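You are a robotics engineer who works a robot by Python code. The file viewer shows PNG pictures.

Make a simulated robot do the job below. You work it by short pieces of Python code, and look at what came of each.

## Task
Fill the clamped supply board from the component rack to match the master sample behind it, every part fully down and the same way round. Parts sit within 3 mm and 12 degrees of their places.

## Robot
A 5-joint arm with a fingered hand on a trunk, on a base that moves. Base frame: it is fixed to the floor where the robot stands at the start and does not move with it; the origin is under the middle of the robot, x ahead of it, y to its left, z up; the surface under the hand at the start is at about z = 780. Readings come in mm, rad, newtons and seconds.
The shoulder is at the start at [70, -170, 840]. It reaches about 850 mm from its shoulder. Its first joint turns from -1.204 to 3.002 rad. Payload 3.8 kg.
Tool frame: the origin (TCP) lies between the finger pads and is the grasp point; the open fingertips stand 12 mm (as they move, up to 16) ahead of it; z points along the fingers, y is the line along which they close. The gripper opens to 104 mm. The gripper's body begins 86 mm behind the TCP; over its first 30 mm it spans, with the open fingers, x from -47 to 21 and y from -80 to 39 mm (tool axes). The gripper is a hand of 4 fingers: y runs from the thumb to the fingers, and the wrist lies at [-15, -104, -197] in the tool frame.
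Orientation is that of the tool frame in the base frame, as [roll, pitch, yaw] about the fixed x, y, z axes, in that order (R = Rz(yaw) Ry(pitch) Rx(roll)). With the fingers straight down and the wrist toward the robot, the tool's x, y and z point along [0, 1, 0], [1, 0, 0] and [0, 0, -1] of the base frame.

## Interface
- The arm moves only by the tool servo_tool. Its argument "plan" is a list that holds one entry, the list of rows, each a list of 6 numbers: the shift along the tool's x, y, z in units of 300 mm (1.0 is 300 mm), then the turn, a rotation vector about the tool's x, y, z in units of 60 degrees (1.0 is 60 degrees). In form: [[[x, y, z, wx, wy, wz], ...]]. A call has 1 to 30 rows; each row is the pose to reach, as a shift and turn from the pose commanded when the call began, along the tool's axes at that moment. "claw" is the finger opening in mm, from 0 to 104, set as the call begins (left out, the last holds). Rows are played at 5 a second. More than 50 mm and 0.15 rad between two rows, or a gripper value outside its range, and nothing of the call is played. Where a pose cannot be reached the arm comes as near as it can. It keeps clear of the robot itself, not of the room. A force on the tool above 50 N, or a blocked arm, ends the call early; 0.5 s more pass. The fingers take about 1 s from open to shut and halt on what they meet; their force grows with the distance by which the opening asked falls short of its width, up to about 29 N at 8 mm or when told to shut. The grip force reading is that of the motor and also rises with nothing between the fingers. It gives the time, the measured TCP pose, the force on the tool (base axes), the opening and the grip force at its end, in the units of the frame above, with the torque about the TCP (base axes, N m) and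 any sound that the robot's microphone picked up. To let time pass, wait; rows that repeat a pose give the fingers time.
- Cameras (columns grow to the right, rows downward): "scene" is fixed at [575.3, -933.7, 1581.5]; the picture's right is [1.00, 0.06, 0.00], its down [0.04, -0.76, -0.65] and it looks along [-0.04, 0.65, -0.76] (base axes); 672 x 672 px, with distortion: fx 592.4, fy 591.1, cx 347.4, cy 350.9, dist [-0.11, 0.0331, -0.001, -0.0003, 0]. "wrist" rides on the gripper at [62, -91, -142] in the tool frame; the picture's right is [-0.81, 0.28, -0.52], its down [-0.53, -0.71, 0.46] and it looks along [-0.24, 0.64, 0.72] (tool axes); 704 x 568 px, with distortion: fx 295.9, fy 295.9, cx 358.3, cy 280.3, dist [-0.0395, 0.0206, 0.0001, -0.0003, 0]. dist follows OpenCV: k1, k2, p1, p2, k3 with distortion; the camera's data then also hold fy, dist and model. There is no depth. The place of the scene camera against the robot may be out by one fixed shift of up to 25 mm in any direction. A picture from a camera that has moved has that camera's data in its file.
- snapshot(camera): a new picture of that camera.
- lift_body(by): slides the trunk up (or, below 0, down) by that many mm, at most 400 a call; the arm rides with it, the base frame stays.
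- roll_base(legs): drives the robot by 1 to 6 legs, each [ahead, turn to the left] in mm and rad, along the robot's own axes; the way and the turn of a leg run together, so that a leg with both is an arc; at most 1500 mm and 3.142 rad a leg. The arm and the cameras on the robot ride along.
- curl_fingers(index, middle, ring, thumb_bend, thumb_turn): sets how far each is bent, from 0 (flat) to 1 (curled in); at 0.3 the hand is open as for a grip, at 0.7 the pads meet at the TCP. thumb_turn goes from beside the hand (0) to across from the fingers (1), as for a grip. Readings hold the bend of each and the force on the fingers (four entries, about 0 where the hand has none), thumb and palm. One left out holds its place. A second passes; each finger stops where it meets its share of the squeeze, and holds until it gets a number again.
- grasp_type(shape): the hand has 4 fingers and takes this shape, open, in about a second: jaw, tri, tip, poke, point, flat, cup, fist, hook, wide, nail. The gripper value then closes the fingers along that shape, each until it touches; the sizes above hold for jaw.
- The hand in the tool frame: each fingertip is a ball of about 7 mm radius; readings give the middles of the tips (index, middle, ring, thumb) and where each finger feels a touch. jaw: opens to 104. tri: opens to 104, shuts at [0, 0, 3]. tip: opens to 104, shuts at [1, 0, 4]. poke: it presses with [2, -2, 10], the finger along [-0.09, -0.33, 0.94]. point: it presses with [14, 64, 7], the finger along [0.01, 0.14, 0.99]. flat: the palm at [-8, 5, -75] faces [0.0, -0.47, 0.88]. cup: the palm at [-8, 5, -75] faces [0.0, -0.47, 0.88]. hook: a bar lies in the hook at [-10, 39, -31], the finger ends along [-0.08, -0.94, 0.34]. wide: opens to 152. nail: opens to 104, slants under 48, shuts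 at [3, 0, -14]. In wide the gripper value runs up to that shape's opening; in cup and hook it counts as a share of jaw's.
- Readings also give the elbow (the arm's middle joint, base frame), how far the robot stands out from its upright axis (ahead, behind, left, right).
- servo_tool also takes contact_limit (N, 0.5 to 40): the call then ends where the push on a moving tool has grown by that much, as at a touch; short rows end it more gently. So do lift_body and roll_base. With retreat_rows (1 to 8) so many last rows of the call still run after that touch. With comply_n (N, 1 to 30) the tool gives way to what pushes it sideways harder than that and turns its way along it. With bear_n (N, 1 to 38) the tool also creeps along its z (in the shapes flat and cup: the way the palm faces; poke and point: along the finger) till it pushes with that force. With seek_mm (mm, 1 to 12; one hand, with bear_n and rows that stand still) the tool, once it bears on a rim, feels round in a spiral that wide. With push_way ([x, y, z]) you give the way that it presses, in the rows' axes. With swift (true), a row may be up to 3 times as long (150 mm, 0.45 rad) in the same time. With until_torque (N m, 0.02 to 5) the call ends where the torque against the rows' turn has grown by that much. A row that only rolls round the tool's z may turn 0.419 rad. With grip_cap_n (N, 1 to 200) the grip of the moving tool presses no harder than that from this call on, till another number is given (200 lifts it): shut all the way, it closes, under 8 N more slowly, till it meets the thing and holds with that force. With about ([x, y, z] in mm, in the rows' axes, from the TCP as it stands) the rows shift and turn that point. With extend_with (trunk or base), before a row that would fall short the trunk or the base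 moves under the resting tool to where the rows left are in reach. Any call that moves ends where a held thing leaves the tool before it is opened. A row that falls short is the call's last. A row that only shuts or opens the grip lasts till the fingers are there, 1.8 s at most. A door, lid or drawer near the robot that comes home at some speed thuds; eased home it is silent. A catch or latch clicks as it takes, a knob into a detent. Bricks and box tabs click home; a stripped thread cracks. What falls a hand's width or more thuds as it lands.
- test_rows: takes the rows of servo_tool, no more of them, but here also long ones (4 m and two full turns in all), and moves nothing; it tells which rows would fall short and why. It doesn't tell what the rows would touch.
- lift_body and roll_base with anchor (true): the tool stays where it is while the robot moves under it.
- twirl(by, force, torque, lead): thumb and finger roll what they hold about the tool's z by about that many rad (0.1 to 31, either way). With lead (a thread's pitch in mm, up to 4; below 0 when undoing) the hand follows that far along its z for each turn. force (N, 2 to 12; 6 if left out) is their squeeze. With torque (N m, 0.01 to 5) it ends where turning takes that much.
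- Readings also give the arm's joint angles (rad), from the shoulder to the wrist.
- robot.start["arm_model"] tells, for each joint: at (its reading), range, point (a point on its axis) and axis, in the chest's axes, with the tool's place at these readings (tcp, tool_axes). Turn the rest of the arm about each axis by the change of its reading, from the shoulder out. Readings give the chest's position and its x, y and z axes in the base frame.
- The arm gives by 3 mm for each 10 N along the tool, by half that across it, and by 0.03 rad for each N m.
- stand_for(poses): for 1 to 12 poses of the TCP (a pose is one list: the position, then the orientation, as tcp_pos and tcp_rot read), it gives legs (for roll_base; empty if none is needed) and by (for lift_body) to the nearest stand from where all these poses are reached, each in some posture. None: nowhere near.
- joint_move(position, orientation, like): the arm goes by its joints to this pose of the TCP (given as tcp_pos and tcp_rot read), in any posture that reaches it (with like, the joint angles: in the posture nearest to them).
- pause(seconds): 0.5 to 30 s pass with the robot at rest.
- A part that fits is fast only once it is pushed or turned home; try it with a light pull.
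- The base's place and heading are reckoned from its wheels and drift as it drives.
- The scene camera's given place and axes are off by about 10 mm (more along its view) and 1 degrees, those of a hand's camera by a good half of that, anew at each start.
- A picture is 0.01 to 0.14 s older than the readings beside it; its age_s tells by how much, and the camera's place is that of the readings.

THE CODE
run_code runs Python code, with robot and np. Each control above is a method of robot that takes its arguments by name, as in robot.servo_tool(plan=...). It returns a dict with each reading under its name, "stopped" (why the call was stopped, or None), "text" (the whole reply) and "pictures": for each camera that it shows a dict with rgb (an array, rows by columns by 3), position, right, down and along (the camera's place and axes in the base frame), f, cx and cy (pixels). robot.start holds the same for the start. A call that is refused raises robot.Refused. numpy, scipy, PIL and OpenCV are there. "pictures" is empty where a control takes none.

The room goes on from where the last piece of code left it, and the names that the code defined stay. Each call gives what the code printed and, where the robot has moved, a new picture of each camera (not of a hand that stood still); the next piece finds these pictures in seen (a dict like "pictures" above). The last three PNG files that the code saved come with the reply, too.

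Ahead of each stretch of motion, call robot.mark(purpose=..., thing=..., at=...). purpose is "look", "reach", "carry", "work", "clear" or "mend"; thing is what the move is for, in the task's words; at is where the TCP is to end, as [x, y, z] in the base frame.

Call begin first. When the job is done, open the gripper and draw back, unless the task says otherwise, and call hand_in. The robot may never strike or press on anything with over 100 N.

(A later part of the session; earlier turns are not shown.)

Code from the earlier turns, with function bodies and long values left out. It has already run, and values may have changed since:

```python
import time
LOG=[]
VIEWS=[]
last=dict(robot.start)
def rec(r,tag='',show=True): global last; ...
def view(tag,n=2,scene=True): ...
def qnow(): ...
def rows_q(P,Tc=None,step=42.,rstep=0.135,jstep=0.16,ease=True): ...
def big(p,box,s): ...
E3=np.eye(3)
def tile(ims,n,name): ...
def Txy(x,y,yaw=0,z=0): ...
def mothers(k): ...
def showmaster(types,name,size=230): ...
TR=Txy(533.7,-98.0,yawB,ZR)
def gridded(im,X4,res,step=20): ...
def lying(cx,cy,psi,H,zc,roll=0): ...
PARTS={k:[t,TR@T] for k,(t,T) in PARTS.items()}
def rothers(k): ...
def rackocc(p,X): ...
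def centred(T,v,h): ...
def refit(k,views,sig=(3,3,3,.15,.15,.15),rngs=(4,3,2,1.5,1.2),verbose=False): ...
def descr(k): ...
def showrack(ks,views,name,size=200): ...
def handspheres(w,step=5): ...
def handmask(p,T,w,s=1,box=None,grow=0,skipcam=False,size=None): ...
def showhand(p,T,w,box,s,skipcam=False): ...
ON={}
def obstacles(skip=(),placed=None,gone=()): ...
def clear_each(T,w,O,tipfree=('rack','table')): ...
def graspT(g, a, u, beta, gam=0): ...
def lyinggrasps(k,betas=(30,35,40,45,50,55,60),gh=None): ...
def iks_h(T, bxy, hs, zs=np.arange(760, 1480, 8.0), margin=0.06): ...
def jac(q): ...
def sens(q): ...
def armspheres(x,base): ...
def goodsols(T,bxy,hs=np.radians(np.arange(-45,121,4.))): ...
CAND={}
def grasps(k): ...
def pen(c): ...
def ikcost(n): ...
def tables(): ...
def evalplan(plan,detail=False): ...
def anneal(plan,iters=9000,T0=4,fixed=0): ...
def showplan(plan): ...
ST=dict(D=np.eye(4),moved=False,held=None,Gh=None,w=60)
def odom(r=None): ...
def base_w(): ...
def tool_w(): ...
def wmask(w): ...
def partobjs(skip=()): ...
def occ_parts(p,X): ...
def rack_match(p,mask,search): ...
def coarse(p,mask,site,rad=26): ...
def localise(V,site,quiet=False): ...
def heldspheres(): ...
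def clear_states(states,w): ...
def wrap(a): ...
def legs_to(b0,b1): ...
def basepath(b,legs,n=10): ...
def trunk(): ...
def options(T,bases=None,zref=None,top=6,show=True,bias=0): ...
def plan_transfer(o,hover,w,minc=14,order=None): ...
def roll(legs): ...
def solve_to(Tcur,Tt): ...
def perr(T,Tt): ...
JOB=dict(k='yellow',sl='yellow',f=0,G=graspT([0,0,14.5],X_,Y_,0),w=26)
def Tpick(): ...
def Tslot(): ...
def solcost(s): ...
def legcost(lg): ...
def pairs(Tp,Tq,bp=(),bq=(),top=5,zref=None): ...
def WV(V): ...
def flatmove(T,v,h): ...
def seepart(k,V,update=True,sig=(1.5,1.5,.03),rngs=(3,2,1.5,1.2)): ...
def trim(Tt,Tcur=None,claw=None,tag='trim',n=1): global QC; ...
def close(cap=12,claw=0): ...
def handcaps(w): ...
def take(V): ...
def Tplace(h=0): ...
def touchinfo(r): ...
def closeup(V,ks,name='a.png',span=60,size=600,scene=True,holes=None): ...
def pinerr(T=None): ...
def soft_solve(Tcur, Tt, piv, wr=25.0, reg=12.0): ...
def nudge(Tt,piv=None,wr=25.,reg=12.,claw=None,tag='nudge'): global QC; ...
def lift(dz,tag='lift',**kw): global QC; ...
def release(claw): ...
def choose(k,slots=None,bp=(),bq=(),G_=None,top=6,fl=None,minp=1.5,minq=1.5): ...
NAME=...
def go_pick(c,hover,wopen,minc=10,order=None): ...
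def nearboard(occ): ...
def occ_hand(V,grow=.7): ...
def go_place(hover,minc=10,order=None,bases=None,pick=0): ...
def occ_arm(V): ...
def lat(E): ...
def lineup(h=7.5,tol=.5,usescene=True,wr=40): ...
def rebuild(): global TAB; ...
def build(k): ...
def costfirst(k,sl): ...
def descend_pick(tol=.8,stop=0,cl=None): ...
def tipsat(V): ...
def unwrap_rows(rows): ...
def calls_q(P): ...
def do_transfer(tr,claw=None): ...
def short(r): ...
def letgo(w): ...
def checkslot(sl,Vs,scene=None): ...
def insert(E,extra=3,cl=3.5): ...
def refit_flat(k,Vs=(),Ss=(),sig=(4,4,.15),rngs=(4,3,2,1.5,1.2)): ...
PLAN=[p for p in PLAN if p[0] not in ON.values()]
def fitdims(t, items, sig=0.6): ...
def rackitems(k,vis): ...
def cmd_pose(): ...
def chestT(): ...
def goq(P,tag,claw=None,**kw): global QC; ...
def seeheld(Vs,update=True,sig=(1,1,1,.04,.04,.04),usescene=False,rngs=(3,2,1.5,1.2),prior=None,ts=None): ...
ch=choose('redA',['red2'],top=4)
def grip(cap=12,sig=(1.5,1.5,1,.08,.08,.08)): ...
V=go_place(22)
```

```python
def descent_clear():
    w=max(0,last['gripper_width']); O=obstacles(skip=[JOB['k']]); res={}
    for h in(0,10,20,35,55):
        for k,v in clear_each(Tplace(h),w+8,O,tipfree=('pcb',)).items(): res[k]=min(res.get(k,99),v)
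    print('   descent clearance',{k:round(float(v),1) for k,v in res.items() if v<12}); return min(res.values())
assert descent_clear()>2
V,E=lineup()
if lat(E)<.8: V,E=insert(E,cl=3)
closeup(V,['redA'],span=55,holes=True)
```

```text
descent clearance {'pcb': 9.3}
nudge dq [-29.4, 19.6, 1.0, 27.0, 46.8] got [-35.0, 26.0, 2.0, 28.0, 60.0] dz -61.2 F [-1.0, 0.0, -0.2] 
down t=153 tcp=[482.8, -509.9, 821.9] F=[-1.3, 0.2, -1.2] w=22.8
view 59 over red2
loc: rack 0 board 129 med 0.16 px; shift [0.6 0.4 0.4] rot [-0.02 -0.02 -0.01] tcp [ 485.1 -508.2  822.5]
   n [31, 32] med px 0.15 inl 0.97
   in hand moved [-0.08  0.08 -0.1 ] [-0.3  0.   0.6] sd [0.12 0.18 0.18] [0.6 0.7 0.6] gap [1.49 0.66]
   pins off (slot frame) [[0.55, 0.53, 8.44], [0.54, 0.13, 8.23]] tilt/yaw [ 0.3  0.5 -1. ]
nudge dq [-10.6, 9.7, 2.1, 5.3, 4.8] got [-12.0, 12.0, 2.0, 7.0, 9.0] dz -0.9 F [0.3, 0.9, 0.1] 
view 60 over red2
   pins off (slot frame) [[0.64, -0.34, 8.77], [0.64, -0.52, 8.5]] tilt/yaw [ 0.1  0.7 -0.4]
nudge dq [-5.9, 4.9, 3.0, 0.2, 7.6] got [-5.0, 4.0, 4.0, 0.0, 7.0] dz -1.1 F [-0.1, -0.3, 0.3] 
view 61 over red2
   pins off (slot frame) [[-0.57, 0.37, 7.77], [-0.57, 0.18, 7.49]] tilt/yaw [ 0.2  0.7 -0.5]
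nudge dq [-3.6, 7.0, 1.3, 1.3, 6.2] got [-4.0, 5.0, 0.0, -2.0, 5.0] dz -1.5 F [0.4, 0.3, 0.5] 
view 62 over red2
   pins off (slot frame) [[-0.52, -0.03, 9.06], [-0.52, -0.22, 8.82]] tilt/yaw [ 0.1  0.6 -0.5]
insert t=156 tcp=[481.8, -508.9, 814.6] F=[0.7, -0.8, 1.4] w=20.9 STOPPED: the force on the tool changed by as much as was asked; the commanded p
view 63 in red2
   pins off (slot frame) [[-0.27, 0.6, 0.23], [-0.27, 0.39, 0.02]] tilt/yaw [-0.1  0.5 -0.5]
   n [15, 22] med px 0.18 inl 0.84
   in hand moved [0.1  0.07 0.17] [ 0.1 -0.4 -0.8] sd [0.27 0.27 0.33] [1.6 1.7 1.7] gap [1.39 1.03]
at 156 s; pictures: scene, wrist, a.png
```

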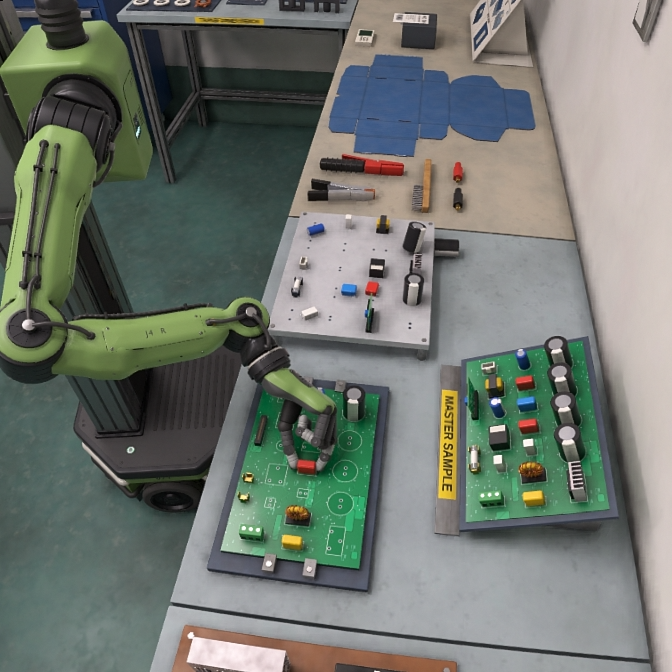

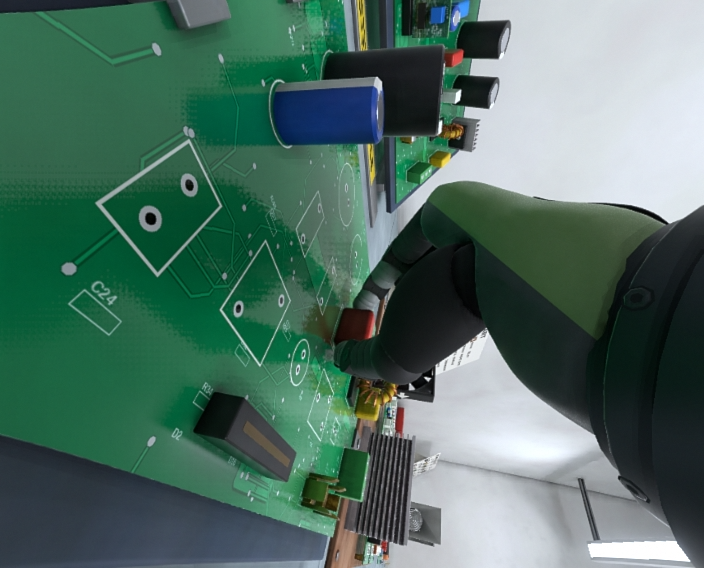

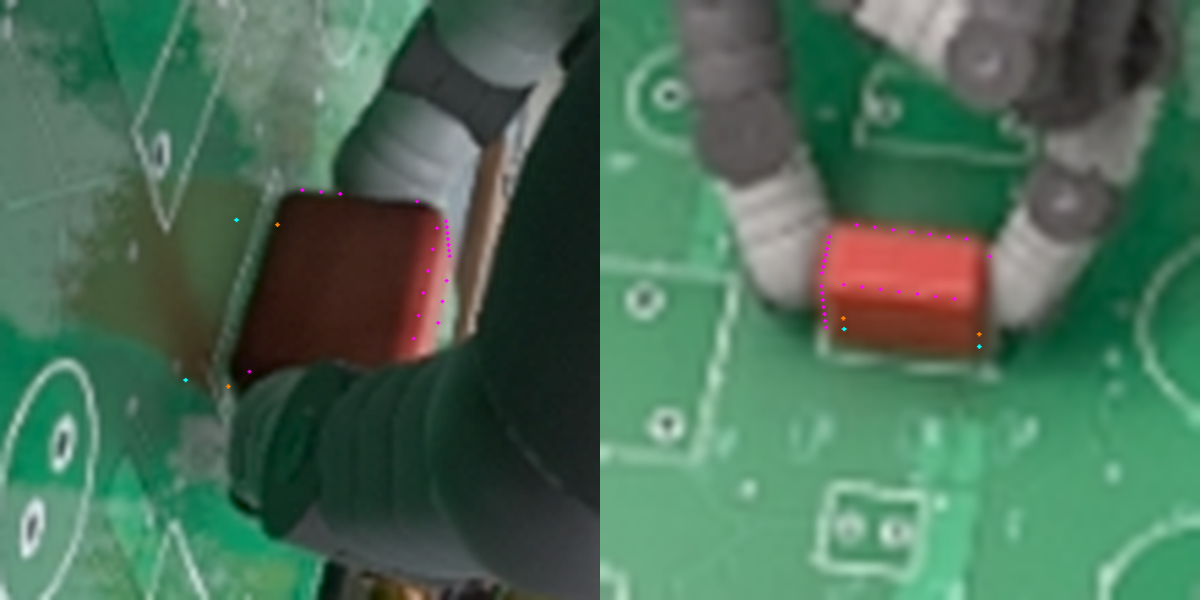

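```python
V=letgo(34)
def lineup(h=7.5,tol=.72,usescene=True,wr=40):
    assert descent_clear()>JOB.get('minq',1)
    dz=nudge(Tplace(h),wr=wr); lift(dz,'down'); V=view('over '+JOB['sl']); localise(V,'board'); seeheld([V],True,sig=(.35,.35,.3,.012,.015,.015),usescene=usescene); E=pinerr()
    for it in range(3):
        if lat(E)<tol: break
        yaw=np.linalg.norm(E[:,:2]-E[:,:2].mean(0),axis=1).max()
        nudge(Tplace(h),wr=30 if yaw>.35 else 6); V=view('over '+JOB['sl']); localise(V,'board',True); E=pinerr()
    return V,E
BS=[(10,-220),(0,0),(24,-100),(-80,-170),(-150,-300),(-30,-330),(-170,0),(20,250)]
t=time.time(); rebuild(); PLAN=[p for p in PLAN if p[0] not in ON.values()]
res=[anneal(PLAN,8000,T0) for T0 in(1,3,5)]; print([round(r_[0],1) for r_ in res],time.time()-t)
PLAN=min(res,key=lambda r_:r_[0])[1]; showplan(PLAN)
for c in CAND['bluef']: print(c['n'],c['f'],c['ikp'],c['ikq'],{a:round(b) for a,b in c['cp'].items() if a!='redB'},{a:round(b) for a,b in c['cq'].items()})
```

```text
open t=157 tcp=[481.9, -509.0, 814.2] F=[-0.1, -0.7, -0.2] w=32.9 EX {'mean force': [-0.15, 0.07, 0.62]}
view 64 released red2
red2 vs master place: mm [-0.3  0.6 -0.1] deg [-0.2  0.4  1.7] sd [0.2 0.3 0.3]
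[np.float64(24.1), np.float64(24.1), np.float64(24.1)] 39.412760496139526
card   ->card    (0, 1, -20) 0 pick 20.0 place 20.0 cost 1.6 [2, 9, 6, 6, 4, 0, 17, 16] [7, 13, 9, 9, 8, 2]
whiteL ->whiteC  ('L', 1, 50) 0 pick 20.0 place 20.0 cost 1.2 [3, 0, 0, 1, 0, 4, 0, 0] [4, 4, 4, 9, 9, 9]
fuse   ->fuse    (0, 1, 15) 0 pick 20.0 place 20.0 cost 1.5 [4, 0, 0, 5, 3, 1, 7, 5] [3, 13, 6, 2, 6, 4]
relay  ->relay   (1, -1, -20) 0 pick 6.8 place 20.0 cost 0.5 [18, 8, 16, 12, 2, 14, 0, 2] [5, 5, 7, 4, 2, 2]
redB   ->red1    ('L', -1, 40) 180 pick 9.8 place 20.0 cost 2.5 [1, 7, 1, 4, 4, 2, 8, 10] [10, 13, 13, 12, 9, 7]
bluef  ->bluef   ('L', 1, 45) 0 pick 7.7 place 3.2 cost 6.2 [0, 0, 0, 0, 0, 0, 0, 2] [4, 6, 4, 12, 6, 6]
xfmr   ->xfmr    (0, 1, 0) 0 pick 20.0 place 20.0 cost 0.0 [10, 11, 10, 17, 15, 13, 11, 15] [8, 5, 6, 10, 20, 7]
bigT   ->cap3    ('L', 1, 66) 0 pick 20.0 place 20.0 cost 2.5 [0, 0, 5, 0, 0, 0, 0, 0] [6, 9, 7, 6, 5, 4]
blue1  ->blueB   ('L', -1, 35) 0 pick 8.8 place 3.4 cost 4.8 [1, 8, 4, 7, 6, 0, 9, 16] [10, 13, 17, 15, 11, 9]
bigC   ->cap2    (3, 1, -20) 0 pick 20.0 place 20.0 cost 0.4 [10, 12, 10, 14, 15, 11, 0, 8] [12, 11, 17, 14, 17, 11]
whiteS ->whiteB  (1, 1, 30) 180 pick 20.0 place 4.2 cost 2.4 [8, 4, 5, 11, 5, 12, 2, 0] [5, 3, 7, 8, 9, 5]
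heat   ->heat    (0, 1, 0) 0 pick 20.0 place 20.0 cost 0.0 [12, 16, 12, 14, 0, 15, 0, 8] [6, 0, 0, 0, 0, 10]
conn   ->conn    (0, 1, 0) 0 pick 5.8 place 20.0 cost 0.5 [9, 8, 10, 11, 10, 9, 15, 5] [4, 9, 6, 1, 1, 4]
bigA   ->cap4    (3, 1, 0) 0 pick 20.0 place 20.0 cost 0.0 [4, 4, 4, 4, 0, 3, 0, 3] [11, 11, 17, 16, 17, 11]
('L', 1, 35) 0 [0, 0, 0, 0, 0, 0, 0, 1] [6, 8, 6, 11, 6, 8] {'rack': -3, 'relay': 5, 'bigA': 2} {'@xfmr': 6, '@blueB': -1, '@cap2': -5}
('L', 1, 35) 180 [0, 0, 0, 0, 0, 0, 0, 1] [0, 0, 0, 0, 0, 3] {'rack': -3, 'relay': 5, 'bigA': 2} {'@blueB': 0, '@cap3': -9}
('L', 1, 40) 0 [0, 0, 0, 0, 0, 0, 0, 1] [5, 6, 5, 11, 6, 6] {'rack': 1} {'@xfmr': 4, '@blueB': 0, '@cap1': 7, '@cap2': -4}
('L', 1, 40) 180 [0, 0, 0, 0, 0, 0, 0, 1] [1, 0, 0, 0, 0, 2] {'rack': 1} {'@blueB': 0, '@cap3': -11}
('L', 1, 45) 0 [0, 0, 0, 0, 0, 0, 0, 2] [4, 6, 4, 12, 6, 6] {'rack': 5} {'@xfmr': 2, '@blueB': 1, '@cap1': 3, '@cap2': -4}
('L', 1, 45) 180 [0, 0, 0, 0, 0, 0, 0, 2] [0, 0, 0, 0, 0, 3] {'rack': 5} {'@blueB': 0, '@relay': 6, '@cap3': -11}
('L', 1, 50) 0 [0, 0, 0, 0, 0, 0, 0, 2] [3, 5, 5, 13, 8, 6] {} {'@xfmr': 0, '@blueB': 1, '@cap1': 0, '@cap2': -3}
('L', 1, 50) 180 [0, 0, 0, 0, 0, 0, 0, 2] [1, 0, 0, 0, 0, 4] {} {'@blueB': 1, '@relay': 3, '@cap3': -10, '@cap4': 6}
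('L', -1, 35) 0 [0, 4, 1, 2, 4, 0, 6, 6] [0, 0, 0, 1, 0, 0] {'rack': 6, 'relay': 1, 'blue1': 8} {'@xfmr': 4, '@blueB': 0, '@red1': 0, '@cap2': -9}
('L', -1, 35) 180 [0, 4, 1, 2, 4, 0, 6, 6] [10, 14, 15, 16, 10, 9] {'rack': 6, 'relay': 1, 'blue1': 8} {'@blueB': -3, '@red2': 0, '@cap3': -2, '@cap4': 5}
('L', -1, 40) 0 [0, 4, 2, 2, 4, 0, 6, 6] [0, 0, 1, 1, 0, 0] {'rack': 7, 'relay': 5} {'@xfmr': 3, '@blueB': 1, '@red1': -3, '@cap2': -8}
('L', -1, 40) 180 [0, 4, 2, 2, 4, 0, 6, 6] [10, 11, 17, 16, 11, 9] {'rack': 7, 'relay': 5} {'@blueB': -3, '@red2': -3, '@cap3': -4, '@cap4': 1}
('L', -1, 45) 0 [0, 5, 2, 3, 3, 1, 6, 7] [0, 0, 1, 0, 0, 0] {} {'@xfmr': 1, '@blueB': 1, '@blueC': 8, '@red1': -5, '@cap1': 4, '@cap2': -7}
('L', -1, 45) 180 [0, 5, 2, 3, 3, 1, 6, 7] [10, 11, 15, 15, 11, 9] {} {'@blueB': -2, '@red2': -5, '@whiteC': 7, '@cap3': -5, '@cap4': -2}
at 157 s; pictures: scene, wrist
```

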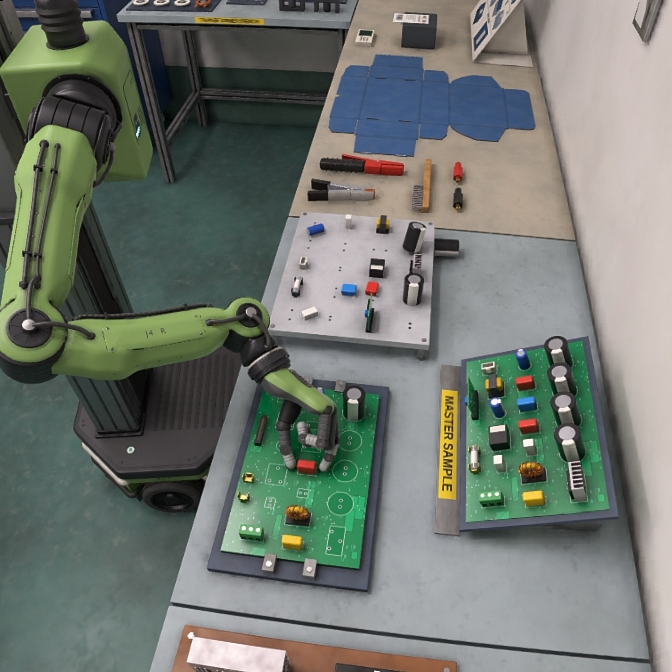

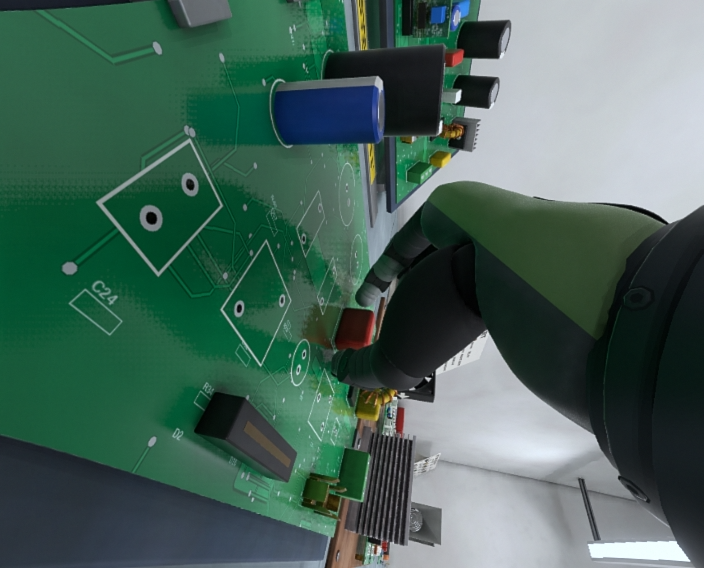

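```python
tests={'whiteL':[G for n,G in lyinggrasps('whiteL',(50,55)) if n[0]==1],'redB':[G for n,G in lyinggrasps('redB',(35,40)) if n[0]==-1],'bluef':[G for n,G in lyinggrasps('bluef',(35,)) if n[0]==-1],'blue1':[G for n,G in lyinggrasps('blue1',(35,)) if n[0]==-1],'bigT':[G for n,G in lyinggrasps('bigT',(63,66),40) if n[0]==1]}
hs=np.radians(np.arange(-30,131,2.))
for y in(-60,-110,-160,-210,-260):
    print(y,' | '.join('%4d: '%x+','.join('%2d'%max(len(goodsols(PARTS[k][1]@G,(x,y),hs)) for G in L) for k,L in tests.items()) for x in(-140,-100,-60,-20,20,50)))
```

```text
-60 -140:  0,13,10,17, 0 | -100:  0,12, 8,17, 0 |  -60:  0,11, 6,15, 0 |  -20:  0,11, 5,13, 0 |   20:  0, 5, 4,10, 9 |   50:  0, 4, 3, 8,18
-110 -140:  0,13, 8,16, 0 | -100:  0,11, 6,15, 0 |  -60:  0,10, 5,13, 0 |  -20:  0, 7, 3, 8, 0 |   20:  0, 0, 2, 7, 9 |   50:  0, 0, 1, 6,18
-160 -140:  0,10, 7,14, 0 | -100:  1, 9, 5,15, 0 |  -60:  2, 7, 3, 9, 0 |  -20:  4, 3, 2, 7, 0 |   20:  3, 0, 1, 5, 7 |   50:  4, 0, 0, 4,17
-210 -140:  0, 9, 7,13, 0 | -100:  2, 8, 5,12, 0 |  -60:  4, 7, 3, 8, 0 |  -20:  6, 2, 1, 4, 0 |   20:  5, 1, 0, 3, 0 |   50:  4, 0, 0, 2,15
-260 -140:  2, 9, 7,13, 0 | -100:  3,10, 4,11, 0 |  -60:  6, 9, 2, 7, 0 |  -20:  5, 9, 1, 3, 0 |   20:  6, 0, 0, 2, 0 |   50:  5, 0, 0, 1,12
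at 157 s; pictures: none, as the robot has not moved
```

```python
for vi in(39,41,47,48,49): seepart('whiteL',VIEWS[vi],False)
ch=choose('whiteL',['whiteC'],G_=[(('L',)+n,G,14) for n,G in lyinggrasps('whiteL',(48,52,55),17)],bp=[(-70,-220),(-55,-235)],top=4)
print(ch[0]['o']['legs']); tr=plan_transfer(ch[0]['o'],28,26,12)
```

```text
whiteL seen off by [0.14 0.06] -0.1 deg sd [0.08 0.08]
whiteL seen off by [ 0.02 -0.11] 0.0 deg sd [0.08 0.06]
Traceback (most recent call last):
  File "code86", line 2, in <module>
    for vi in(39,41,47,48,49): seepart('whiteL',VIEWS[vi],False)
                               ~~~~~~~^^^^^^^^^^^^^^^^^^^^^^^^^^
  File "code39", line 8, in seepart
    x,sd,_=fitmodel(lambda x:(pr,[flatmove(T,x,HH[t])]),np.zeros(3),sig,obs,rngs,False)
           ~~~~~~~~^^^^^^^^^^^^^^^^^^^^^^^^^^^^^^^^^^^^^^^^^^^^^^^^^^^^^^^^^^^^^^^^^^^^
  File "code25", line 85, in fitmodel
    wv=np.concatenate([d[3] for d in dat if d is not None]); r0=res(x)
ValueError: need at least one array to concatenate
at 157 s; pictures: none, as the robot has not moved
```

```python
ch=choose('whiteL',['whiteC'],G_=[(('L',)+n,G,14) for n,G in lyinggrasps('whiteL',(48,52,55),17)],bp=[(-70,-220),(-55,-235)],top=4)
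print(ch[0]['o']['legs']); tr=plan_transfer(ch[0]['o'],28,26,12)
```

```text
0 c20.5 ('L', 1, 55) whiteC f0 clr rack 11.3 / redA 12.5 | [ -55. -235.] h48 [-1.07  2.24  1.35  1.34  1.39] z1123 -> [ -55. -235.] h48 [-0.86  1.15  1.87 -1.6   1.24] z1257
1 c21.6 ('L', 1, 52) whiteC f0 clr rack 10.8 / redA 13.1 | [ -55. -235.] h48 [-1.05  2.25  1.32  1.41  1.43] z1105 -> [ -55. -235.] h48 [-0.87  1.13  1.85 -1.54  1.27] z1270
2 c22.8 ('L', 1, 48) whiteC f0 clr rack 7.6 / redA 14.0 | [ -55. -235.] h48 [-1.03  2.27  1.29  1.52  1.5 ] z1079 -> [ -55. -235.] h30 [-0.4   1.1   2.11 -1.72  0.75] z1168
[[0.0, 1.2000000000000002], [-242.0158112414256, -0.03690611414205147], [0.0, -0.4831989923063942]]
transfer: trunk +72 to 1201, hover 78, order ab, clear (20.6, 'bigB', 13) rows 19 max tcp z 916
at 157 s; pictures: none, as the robot has not moved
```

```python
V=go_pick(ch[0],28,27,12); seepart('whiteL',V,False); print(last['fingertips'],base_w()); closeup(V,['whiteL'])
```

```text
transfer: trunk +72 to 1201, hover 78, order ab, clear (20.5, 'bigB', 13) rows 19 max tcp z 916
lift t=158 tcp=[483.3, -509.6, 885.3] F=[-0.2, -0.9, -0.3] w=32.9
arm t=161 tcp=[559.6, -387.7, 884.1] F=[0.5, 0.3, -0.4] w=27.5 EX {'out of reach, approached as far as the arm can': "row 10 (row 10: the arm can't take that pose from this posture; short by 6.0 mm and 0.052 rad)"}
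   dq [0.364, -0.425, 0.314, -1.224, -0.163]
roll t=173 tcp=[610.2, -196.0, 889.0] F=[-2.4, 3.5, 9.3] w=28.7
view 65 hover whiteL
loc: rack 15 board 0 med 0.06 px; shift [ 5.4  3.5 -0.2] rot [-0.04  0.01  0.49] tcp [ 616.4 -191.   889. ]
err mm [155.47  28.15  51.38] deg [ 18.67 -50.66 -42.07]
Traceback (most recent call last):
  File "code88", line 2, in <module>
    V=go_pick(ch[0],28,27,12); seepart('whiteL',V,False); print(last['fingertips'],base_w()); closeup(V,['whiteL'])
                               ~~~~~~~^^^^^^^^^^^^^^^^^^
  File "code39", line 8, in seepart
    x,sd,_=fitmodel(lambda x:(pr,[flatmove(T,x,HH[t])]),np.zeros(3),sig,obs,rngs,False)
           ~~~~~~~~^^^^^^^^^^^^^^^^^^^^^^^^^^^^^^^^^^^^^^^^^^^^^^^^^^^^^^^^^^^^^^^^^^^^
  File "code25", line 85, in fitmodel
    wv=np.concatenate([d[3] for d in dat if d is not None]); r0=res(x)
ValueError: need at least one array to concatenate
at 173 s; pictures: scene, wrist
```

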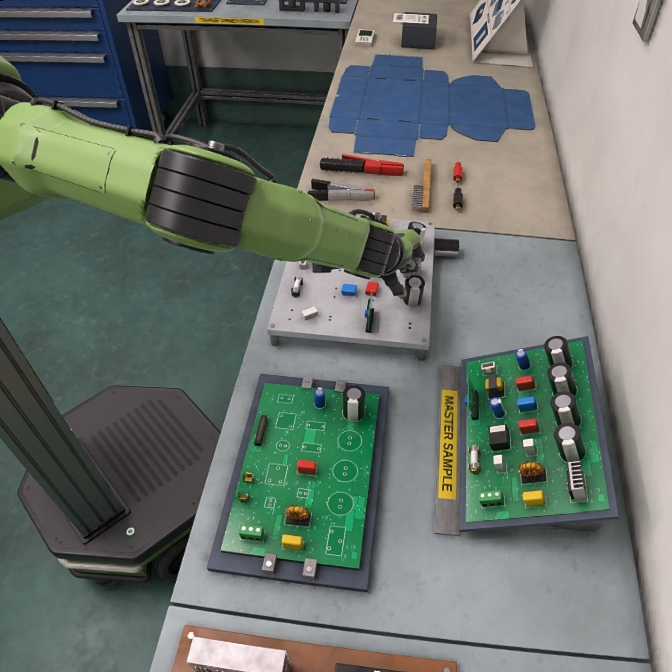

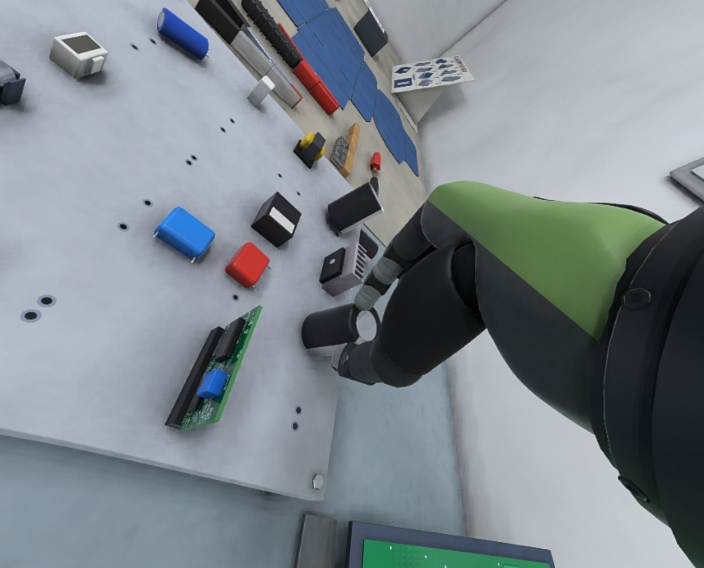

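```python
print(last['text']); QC=qnow()
V=VIEWS[-1]
print({k:round(float(v),1) for k,v in clear_each(V['T'],28,obstacles()).items() if v<25})
a=big(VIEWS[64]['s'],(255,195,475,375),3.1); b=big(V['s'],(255,195,475,375),3.1); tile([a,b],2,'a.png')
closeup(V,['bigC','heat'],'b.png',span=70)
for k in PARTS:
    if k in ON.values(): continue
    try: seepart(k,V,False)
    except Exception as e: print(k,'not seen')
```

```text
time_s: 172.8
tcp_pos: [610.2, -196.0, 889.0]
tcp_rot: [2.984, 0.295, 2.925]
contact_force: [-2.4, 3.5, 9.3]
ft_torque: [0.22, -0.05, 0.07]
gripper_width: 28.7
grip_force: 0.1
shape: tip
bend: [0.59, 0.93, 0.95, 0.58, 1.0]
finger forces: [8.8, 0.1, 0.0, 0.0, 0.0, 0.0]
fingertips: [[0.1, 21.6, 3.5], [-9.4, -3.9, -47.9], [-25.1, -6.8, -55.9], [-0.6, -21.3, 3.2]]
touch: [[0.7, 23.2, 12.7], -, -, -]
joint angles: [-0.695, 1.815, 0.0, 1.658, 0.0, 0.129, 1.23]
elbow: [390.8, -474.2, 1241.4]
trunk travel left (down, up): [-653.0, 287.0]
robot x, y, heading: [-68.4, -230.5, 0.798]
stands out: [536.0, 272.0, 309.0, 574.0]
chest position: [-70.0, -229.6, 1200.1]
chest axes: [[0.6978, 0.7163, 0.0008], [-0.7163, 0.6978, -0.0012], [-0.0014, 0.0003, 1.0]]
{'table': 20.0, 'rack': 20.0, 'bigC': 5.1}
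xfmr seen off by [-0.29  0.3 ] -0.7 deg sd [0.1  0.23]
relay seen off by [-0.1   0.05] -0.1 deg sd [0.07 0.15]
card seen off by [-0.03 -0.09] 0.2 deg sd [0.09 0.13]
heat seen off by [-0.11  0.06] -0.1 deg sd [0.11 0.16]
bigC seen off by [ 1.73 -1.35] -0.7 deg sd [0.2  0.24]
whiteS seen off by [-0.24 -0.04] 0.7 deg sd [0.11 0.29]
conn seen off by [ 0.24 -0.01] -1.6 deg sd [0.04 0.1 ]
fuse seen off by [0.23 0.14] -0.2 deg sd [0.49 0.18]
redB seen off by [-0.18  0.28] -0.7 deg sd [0.09 0.12]
bluef seen off by [-0.17  0.67] 0.4 deg sd [0.08 0.13]
whiteL not seen
blue1 seen off by [0.07 0.3 ] -0.8 deg sd [0.08 0.2 ]
bigA seen off by [-0.02  0.49] 0.6 deg sd [0.2  0.34]
bigT seen off by [-0.04 -1.14] 0.0 deg sd [1.01 0.38]
at 173 s; pictures: a.png, b.png
```

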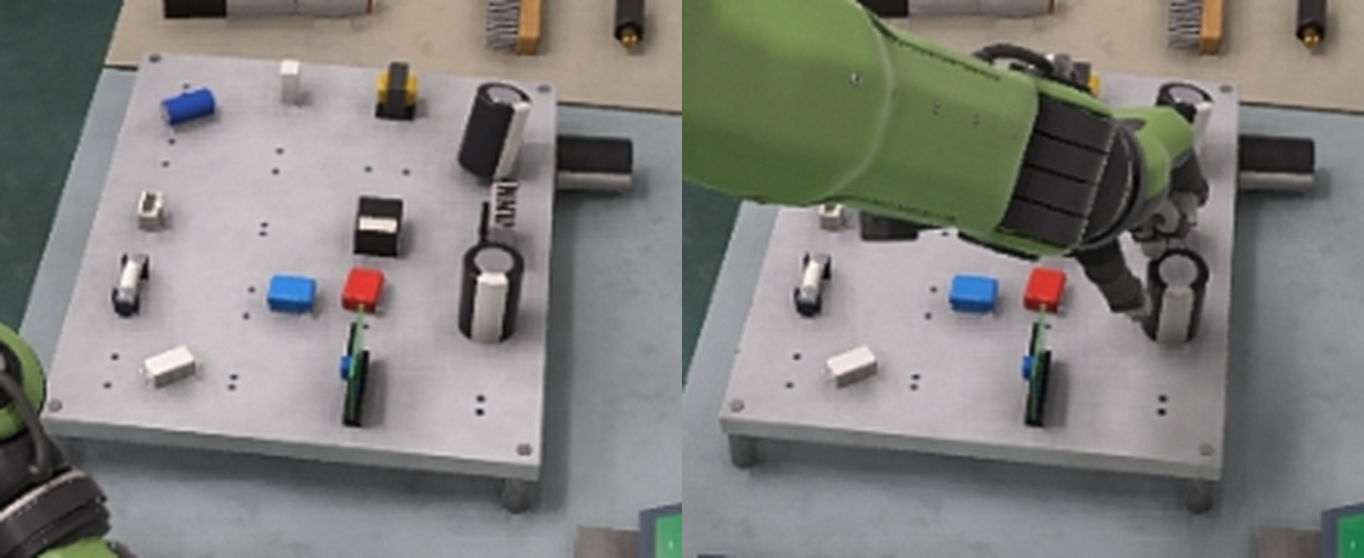

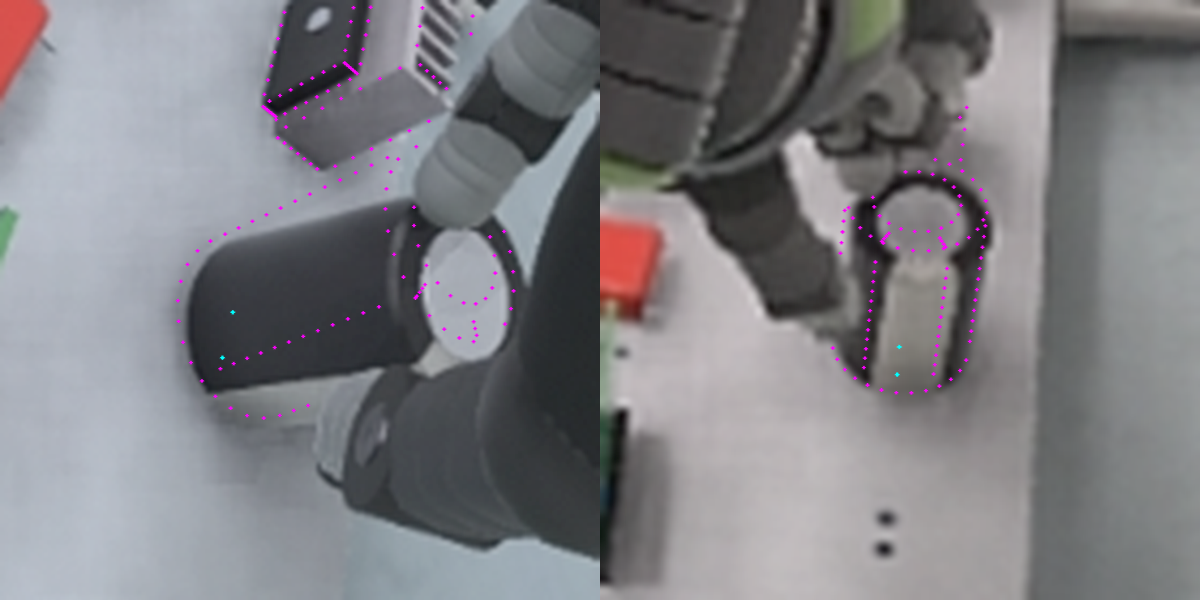

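```python
_rec=rec
def rec(r,tag='',show=True):
    _rec(r,tag,show)
    bad=[k for k in r if 'out of reach' in k or 'short' in k]
    if bad:
        global QC; QC=qnow(); raise RuntimeError('row fell short: '+str(r[bad[0]]))
    return r
robot.mark(purpose='mend',thing='large black capacitor',at=(V['T'][:3,3]+[0,0,30]).round().tolist())
lift(30,'free'); QC=qnow(); V=view('freed'); localise(V,'rack')
Tb=PARTS['bigC'][1].copy(); refit('bigC',[(WV(V),V['mask'])],sig=(2,2,1,.1,.1,.1)); print(descr('bigC')); closeup(V,['bigC','heat'],span=70)
```

```text
free t=174 tcp=[612.1, -198.2, 916.9] F=[-0.7, -0.6, 0.4] w=27.2
view 66 freed
loc: rack 15 board 0 med 0.06 px; shift [-0.2 -0.4  0.7] rot [-0.03  0.02 -0.08] tcp [ 617.5 -191.9  917.7]
bigC    o=[104.8 -66.    0.5] x=[ 0.09 -1.   -0.01] z=[-0.01 -0.01  1.  ]
at 174 s; pictures: scene, wrist, a.png
```

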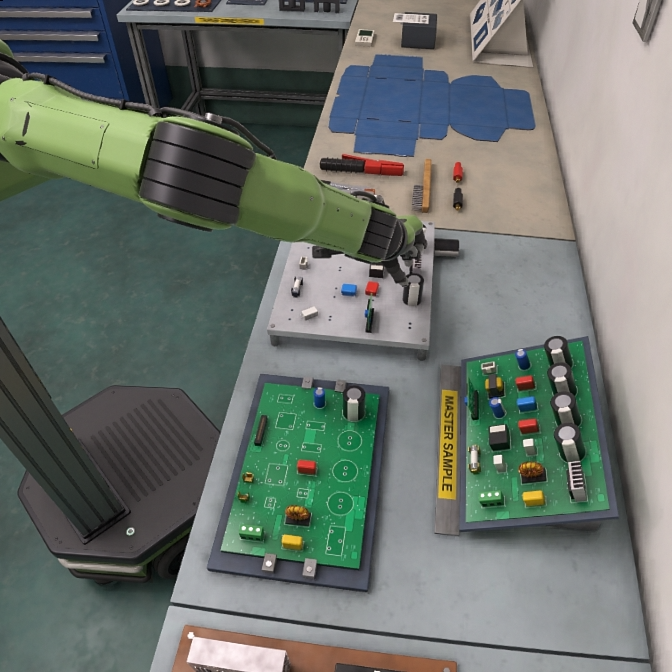

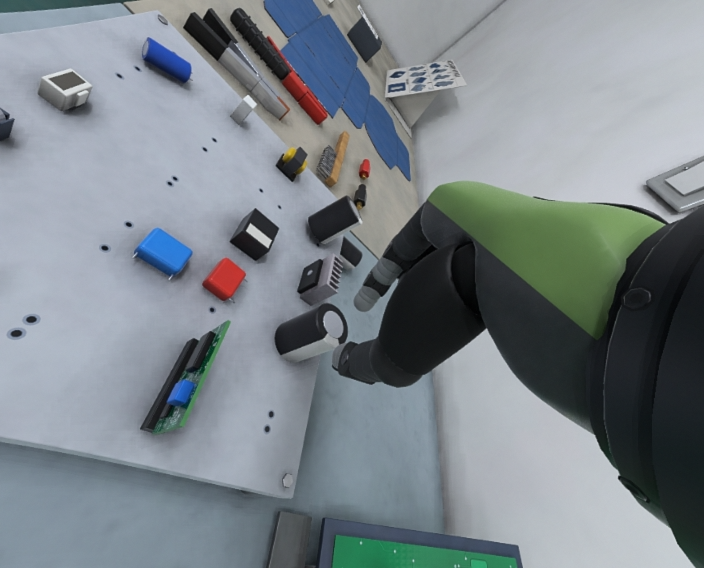

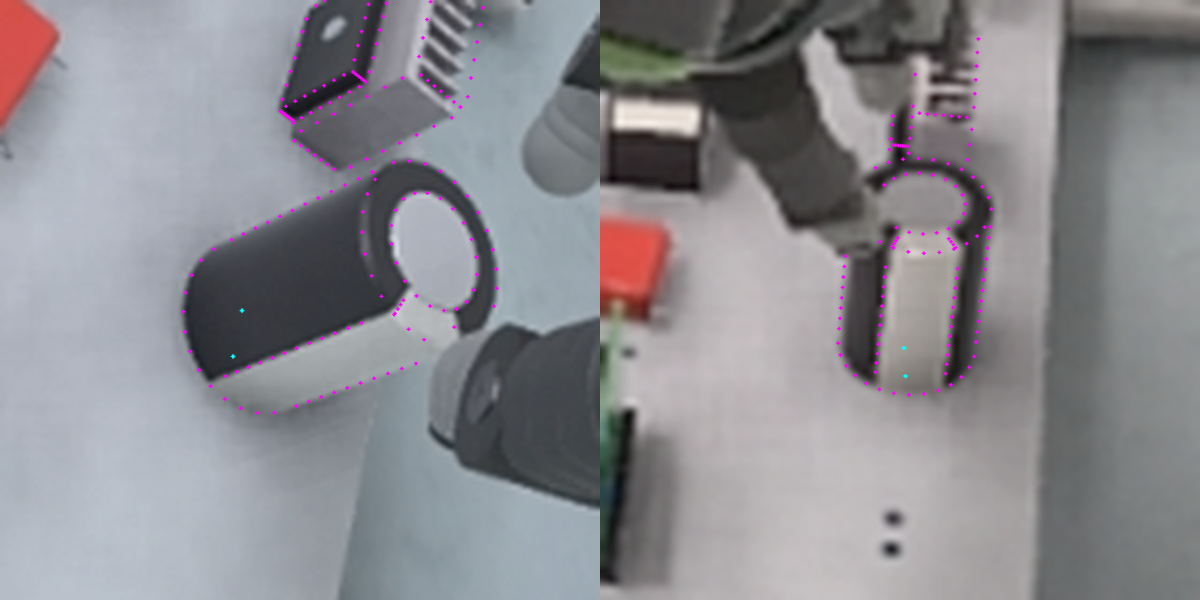

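```python
PARTS['bigC'][1]=flatmove(TR@Txy(105,-65,-90),[0,-.6,np.radians(4)],25)
_,Qr=rows_q(tr['P']); i0=[i for i,(t_,r_) in enumerate(LOG) if any('out of reach' in k for k in r_)][-1]
print(LOG[i0-1][1]['joint angles'],LOG[i0-1][1]['chest position'],LOG[i0-1][1]['time_s']); print(LOG[i0][1]['joint angles'],LOG[i0][1]['chest position'],LOG[i0][1]['time_s'])
for i,q in enumerate(Qr):
    J=jac(q)[:,:5].copy(); J[3:]*=115; print(i+1,q,np.linalg.svd(J)[1][-1].round(1))
```

```text
[-0.398, 1.265, 0.0, 1.979, 0.0, -1.288, 0.639] [0.9, -1.3, 1200.2] 158.4
[-0.702, 1.815, 0.0, 1.662, 0.0, 0.115, 1.223] [0.8, -1.0, 1199.9] 160.7
1 [-0.42  1.3   1.98 -1.22  0.67] 20.6
2 [-0.47  1.37  1.98 -1.07  0.75] 15.3
3 [-0.52  1.44  1.96 -0.91  0.84] 14.4
4 [-0.56  1.52  1.93 -0.75  0.91] 18.1
5 [-0.59  1.58  1.89 -0.59  0.98] 24.1
6 [-0.61  1.64  1.84 -0.44  1.05] 31.0
7 [-0.64  1.7   1.79 -0.28  1.11] 38.3
8 [-0.66  1.75  1.74 -0.12  1.16] 45.6
9 [-0.69  1.79  1.69  0.04  1.2 ] 52.1
10 [-0.72  1.84  1.64  0.2   1.25] 58.3
11 [-0.75  1.88  1.59  0.35  1.29] 64.9
12 [-0.79  1.93  1.54  0.51  1.32] 71.7
13 [-0.82  1.98  1.5   0.66  1.35] 78.1
14 [-0.87  2.03  1.46  0.8   1.37] 83.8
15 [-0.91  2.08  1.43  0.93  1.38] 88.5
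16 [-0.95  2.12  1.4   1.06  1.39] 91.8
17 [-1.    2.17  1.37  1.18  1.39] 92.8
18 [-1.04  2.22  1.36  1.29  1.39] 91.4
19 [-1.07  2.24  1.35  1.34  1.39] 90.1
at 174 s; pictures: none, as the robot has not moved
```

```python
_rq=rows_q
def rows_q(P,Tc=None,step=42.,rstep=0.125,jstep=0.125,ease=True): return _rq(P,Tc,step,rstep,jstep,ease)
op=options(Tpick(),top=3,zref=trunk()-60); c=dict(JOB); c['o']=op[0]
tr=plan_transfer(op[0],28,27,12)
```

```text
0 c6.6 base [ -62. -234.] h46 q [-1.02  2.28  1.33  1.39  1.41] z1097 dq0.057 dz22 []
1 c7.0 base [ -62. -234.] h48 q [-1.06  2.24  1.32  1.37  1.39] z1118 dq0.053 dz19 [[0.0, 0.03]]
2 c7.4 base [ -62. -234.] h45 q [-0.97  2.31  1.34  1.42  1.44] z1074 dq0.063 dz27 [[0.0, -0.02]]
transfer: trunk -16 to 1215, hover 118, order ba, clear (17.5, 'bigC', 2) rows 12 max tcp z 956
at 174 s; pictures: none, as the robot has not moved
```

```python
robot.mark(purpose='reach',thing=NAME['whiteL'],at=Tpick()[:3,3].round().tolist())
tr['zt']=trunk(); do_transfer(tr); V=view('hover whiteL'); localise(V,'rack'); print(perr(V['T'],Tpick())); seepart('whiteL',V,False)
V=descend_pick(stop=14); seepart('whiteL',V,True)
def final_down(tol=1.0):
    Tt=Tpick(); e=ST['T'][:3,3]-Tt[:3,3]
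    dz=nudge(Tt,wr=40) if np.hypot(e[0],e[1])>tol else -e[2]
    lift(dz-.5,'down',contact_limit=2.5); V=view('at '+JOB['k']); localise(V,'rack',True); print(perr(V['T'],Tpick())); tipsat(V); return V
V=final_down(1.3); closeup(V,['whiteL'])
```

```text
arm t=177 tcp=[455.5, -221.3, 972.3] F=[-0.1, 0.4, -0.1] w=27.2
view 67 hover whiteL
loc: rack 6 board 15 med 0.08 px; shift [-0.4  0.4 -0.1] rot [ 0.01  0.01 -0.  ] tcp [ 460.9 -217.7  971.9]
err mm [  0.02   1.41 134.3 ] deg [-0.15  0.13 -0.03]
whiteL seen off by [0.05 0.01] 0.6 deg sd [0.16 0.14]
nudge dq [-6.0, -3.1, -0.4, -5.3, -8.2] got [-7.0, -4.0, -2.0, -4.0, -7.0] dz -131.2 F [0.6, 0.1, -0.4] 
down t=179 tcp=[455.2, -223.9, 852.5] F=[-0.4, 0.2, -0.1] w=27.2
view 68 at whiteL
loc: rack 2 board 12 med 0.09 px; shift [-0.3  0.2  0.3] rot [-0.04  0.04  0.01] tcp [ 460.2 -219.4  852.6]
err mm [-0.73 -0.32 15.06] deg [ 0.11 -0.22  0.  ]
   tips in part frame [[19.9, 17.1, 16.5], [-21.0, 17.4, 17.1]] above rack [23.1 23.4] ff [0.0, 0.1, 0.0, 0.0, 0.0, 0.0]
whiteL seen off by [0.29 0.03] 0.3 deg sd [0.13 0.12]
down t=181 tcp=[454.7, -223.1, 838.4] F=[-0.6, 0.7, 0.5] w=27.7 STOPPED: the force on the tool changed by as much as was asked; the commanded p
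view 69 at whiteL
err mm [-0.78  0.11  0.79] deg [ 0.15  0.02 -0.33]
   tips in part frame [[20.3, 2.9, 16.8], [-21.9, 4.2, 16.5]] above rack [ 8.9 10.2] ff [0.2, 0.0, 0.0, 0.0, 0.8, 0.0]
at 181 s; pictures: scene, wrist, a.png
```

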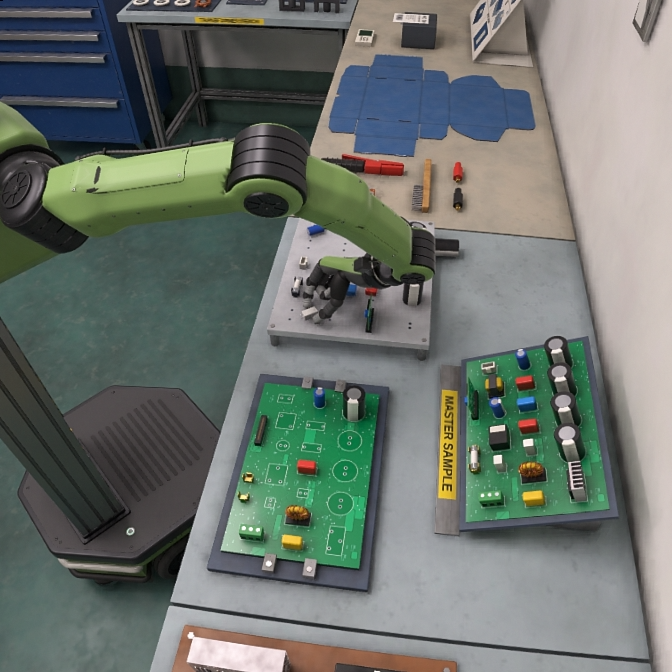

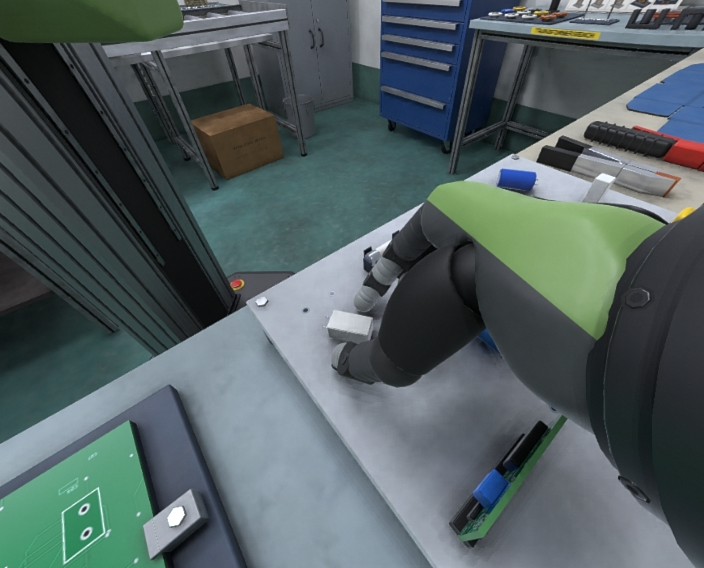

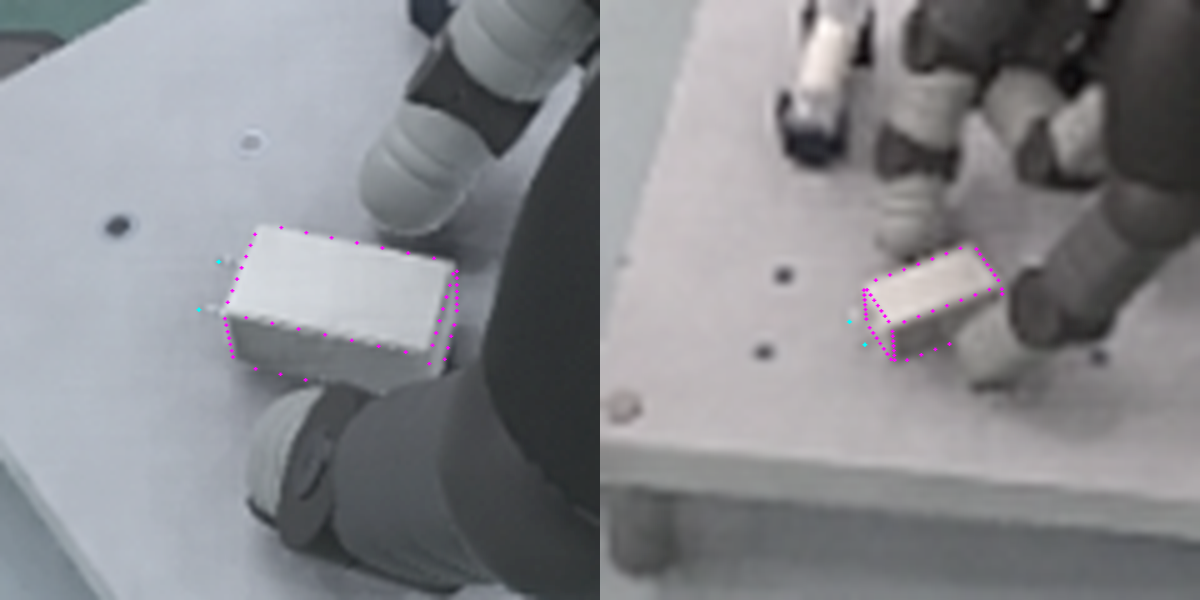

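```python
V=grip(10,sig=(1.5,1.5,1,.1,.1,.1)); closeup(V,['whiteL'],span=45)
```

```text
close t=181 tcp=[455.1, -223.0, 838.7] F=[0.8, -0.7, 2.2] w=10.9 EX {'mean force': [0.39, -0.54, 2.64]}
   tips [1.3, 12.0, 3.5] [0.6, -16.4, 3.7] ff [0.4, 0.0, 0.0, 0.0, 3.3, 0.1] bend [0.65, 0.93, 0.95, 0.65, 1.0]
view 70 grip whiteL
   n [34, 29] med px 0.14 inl 0.92
   in hand moved [ 0.43 -1.03  0.47] [-1.6 -3.4  0.9] sd [0.2  0.33 0.41] [1.6 1.1 1.3] gap [2.   3.14]
   tips in part frame [[13.7, 4.3, 16.3], [-14.7, 4.0, 17.4]] above rack [10.3  9.7] ff [0.4, 0.0, 0.0, 0.0, 3.3, 0.1]
at 181 s; pictures: scene, wrist, a.png
```

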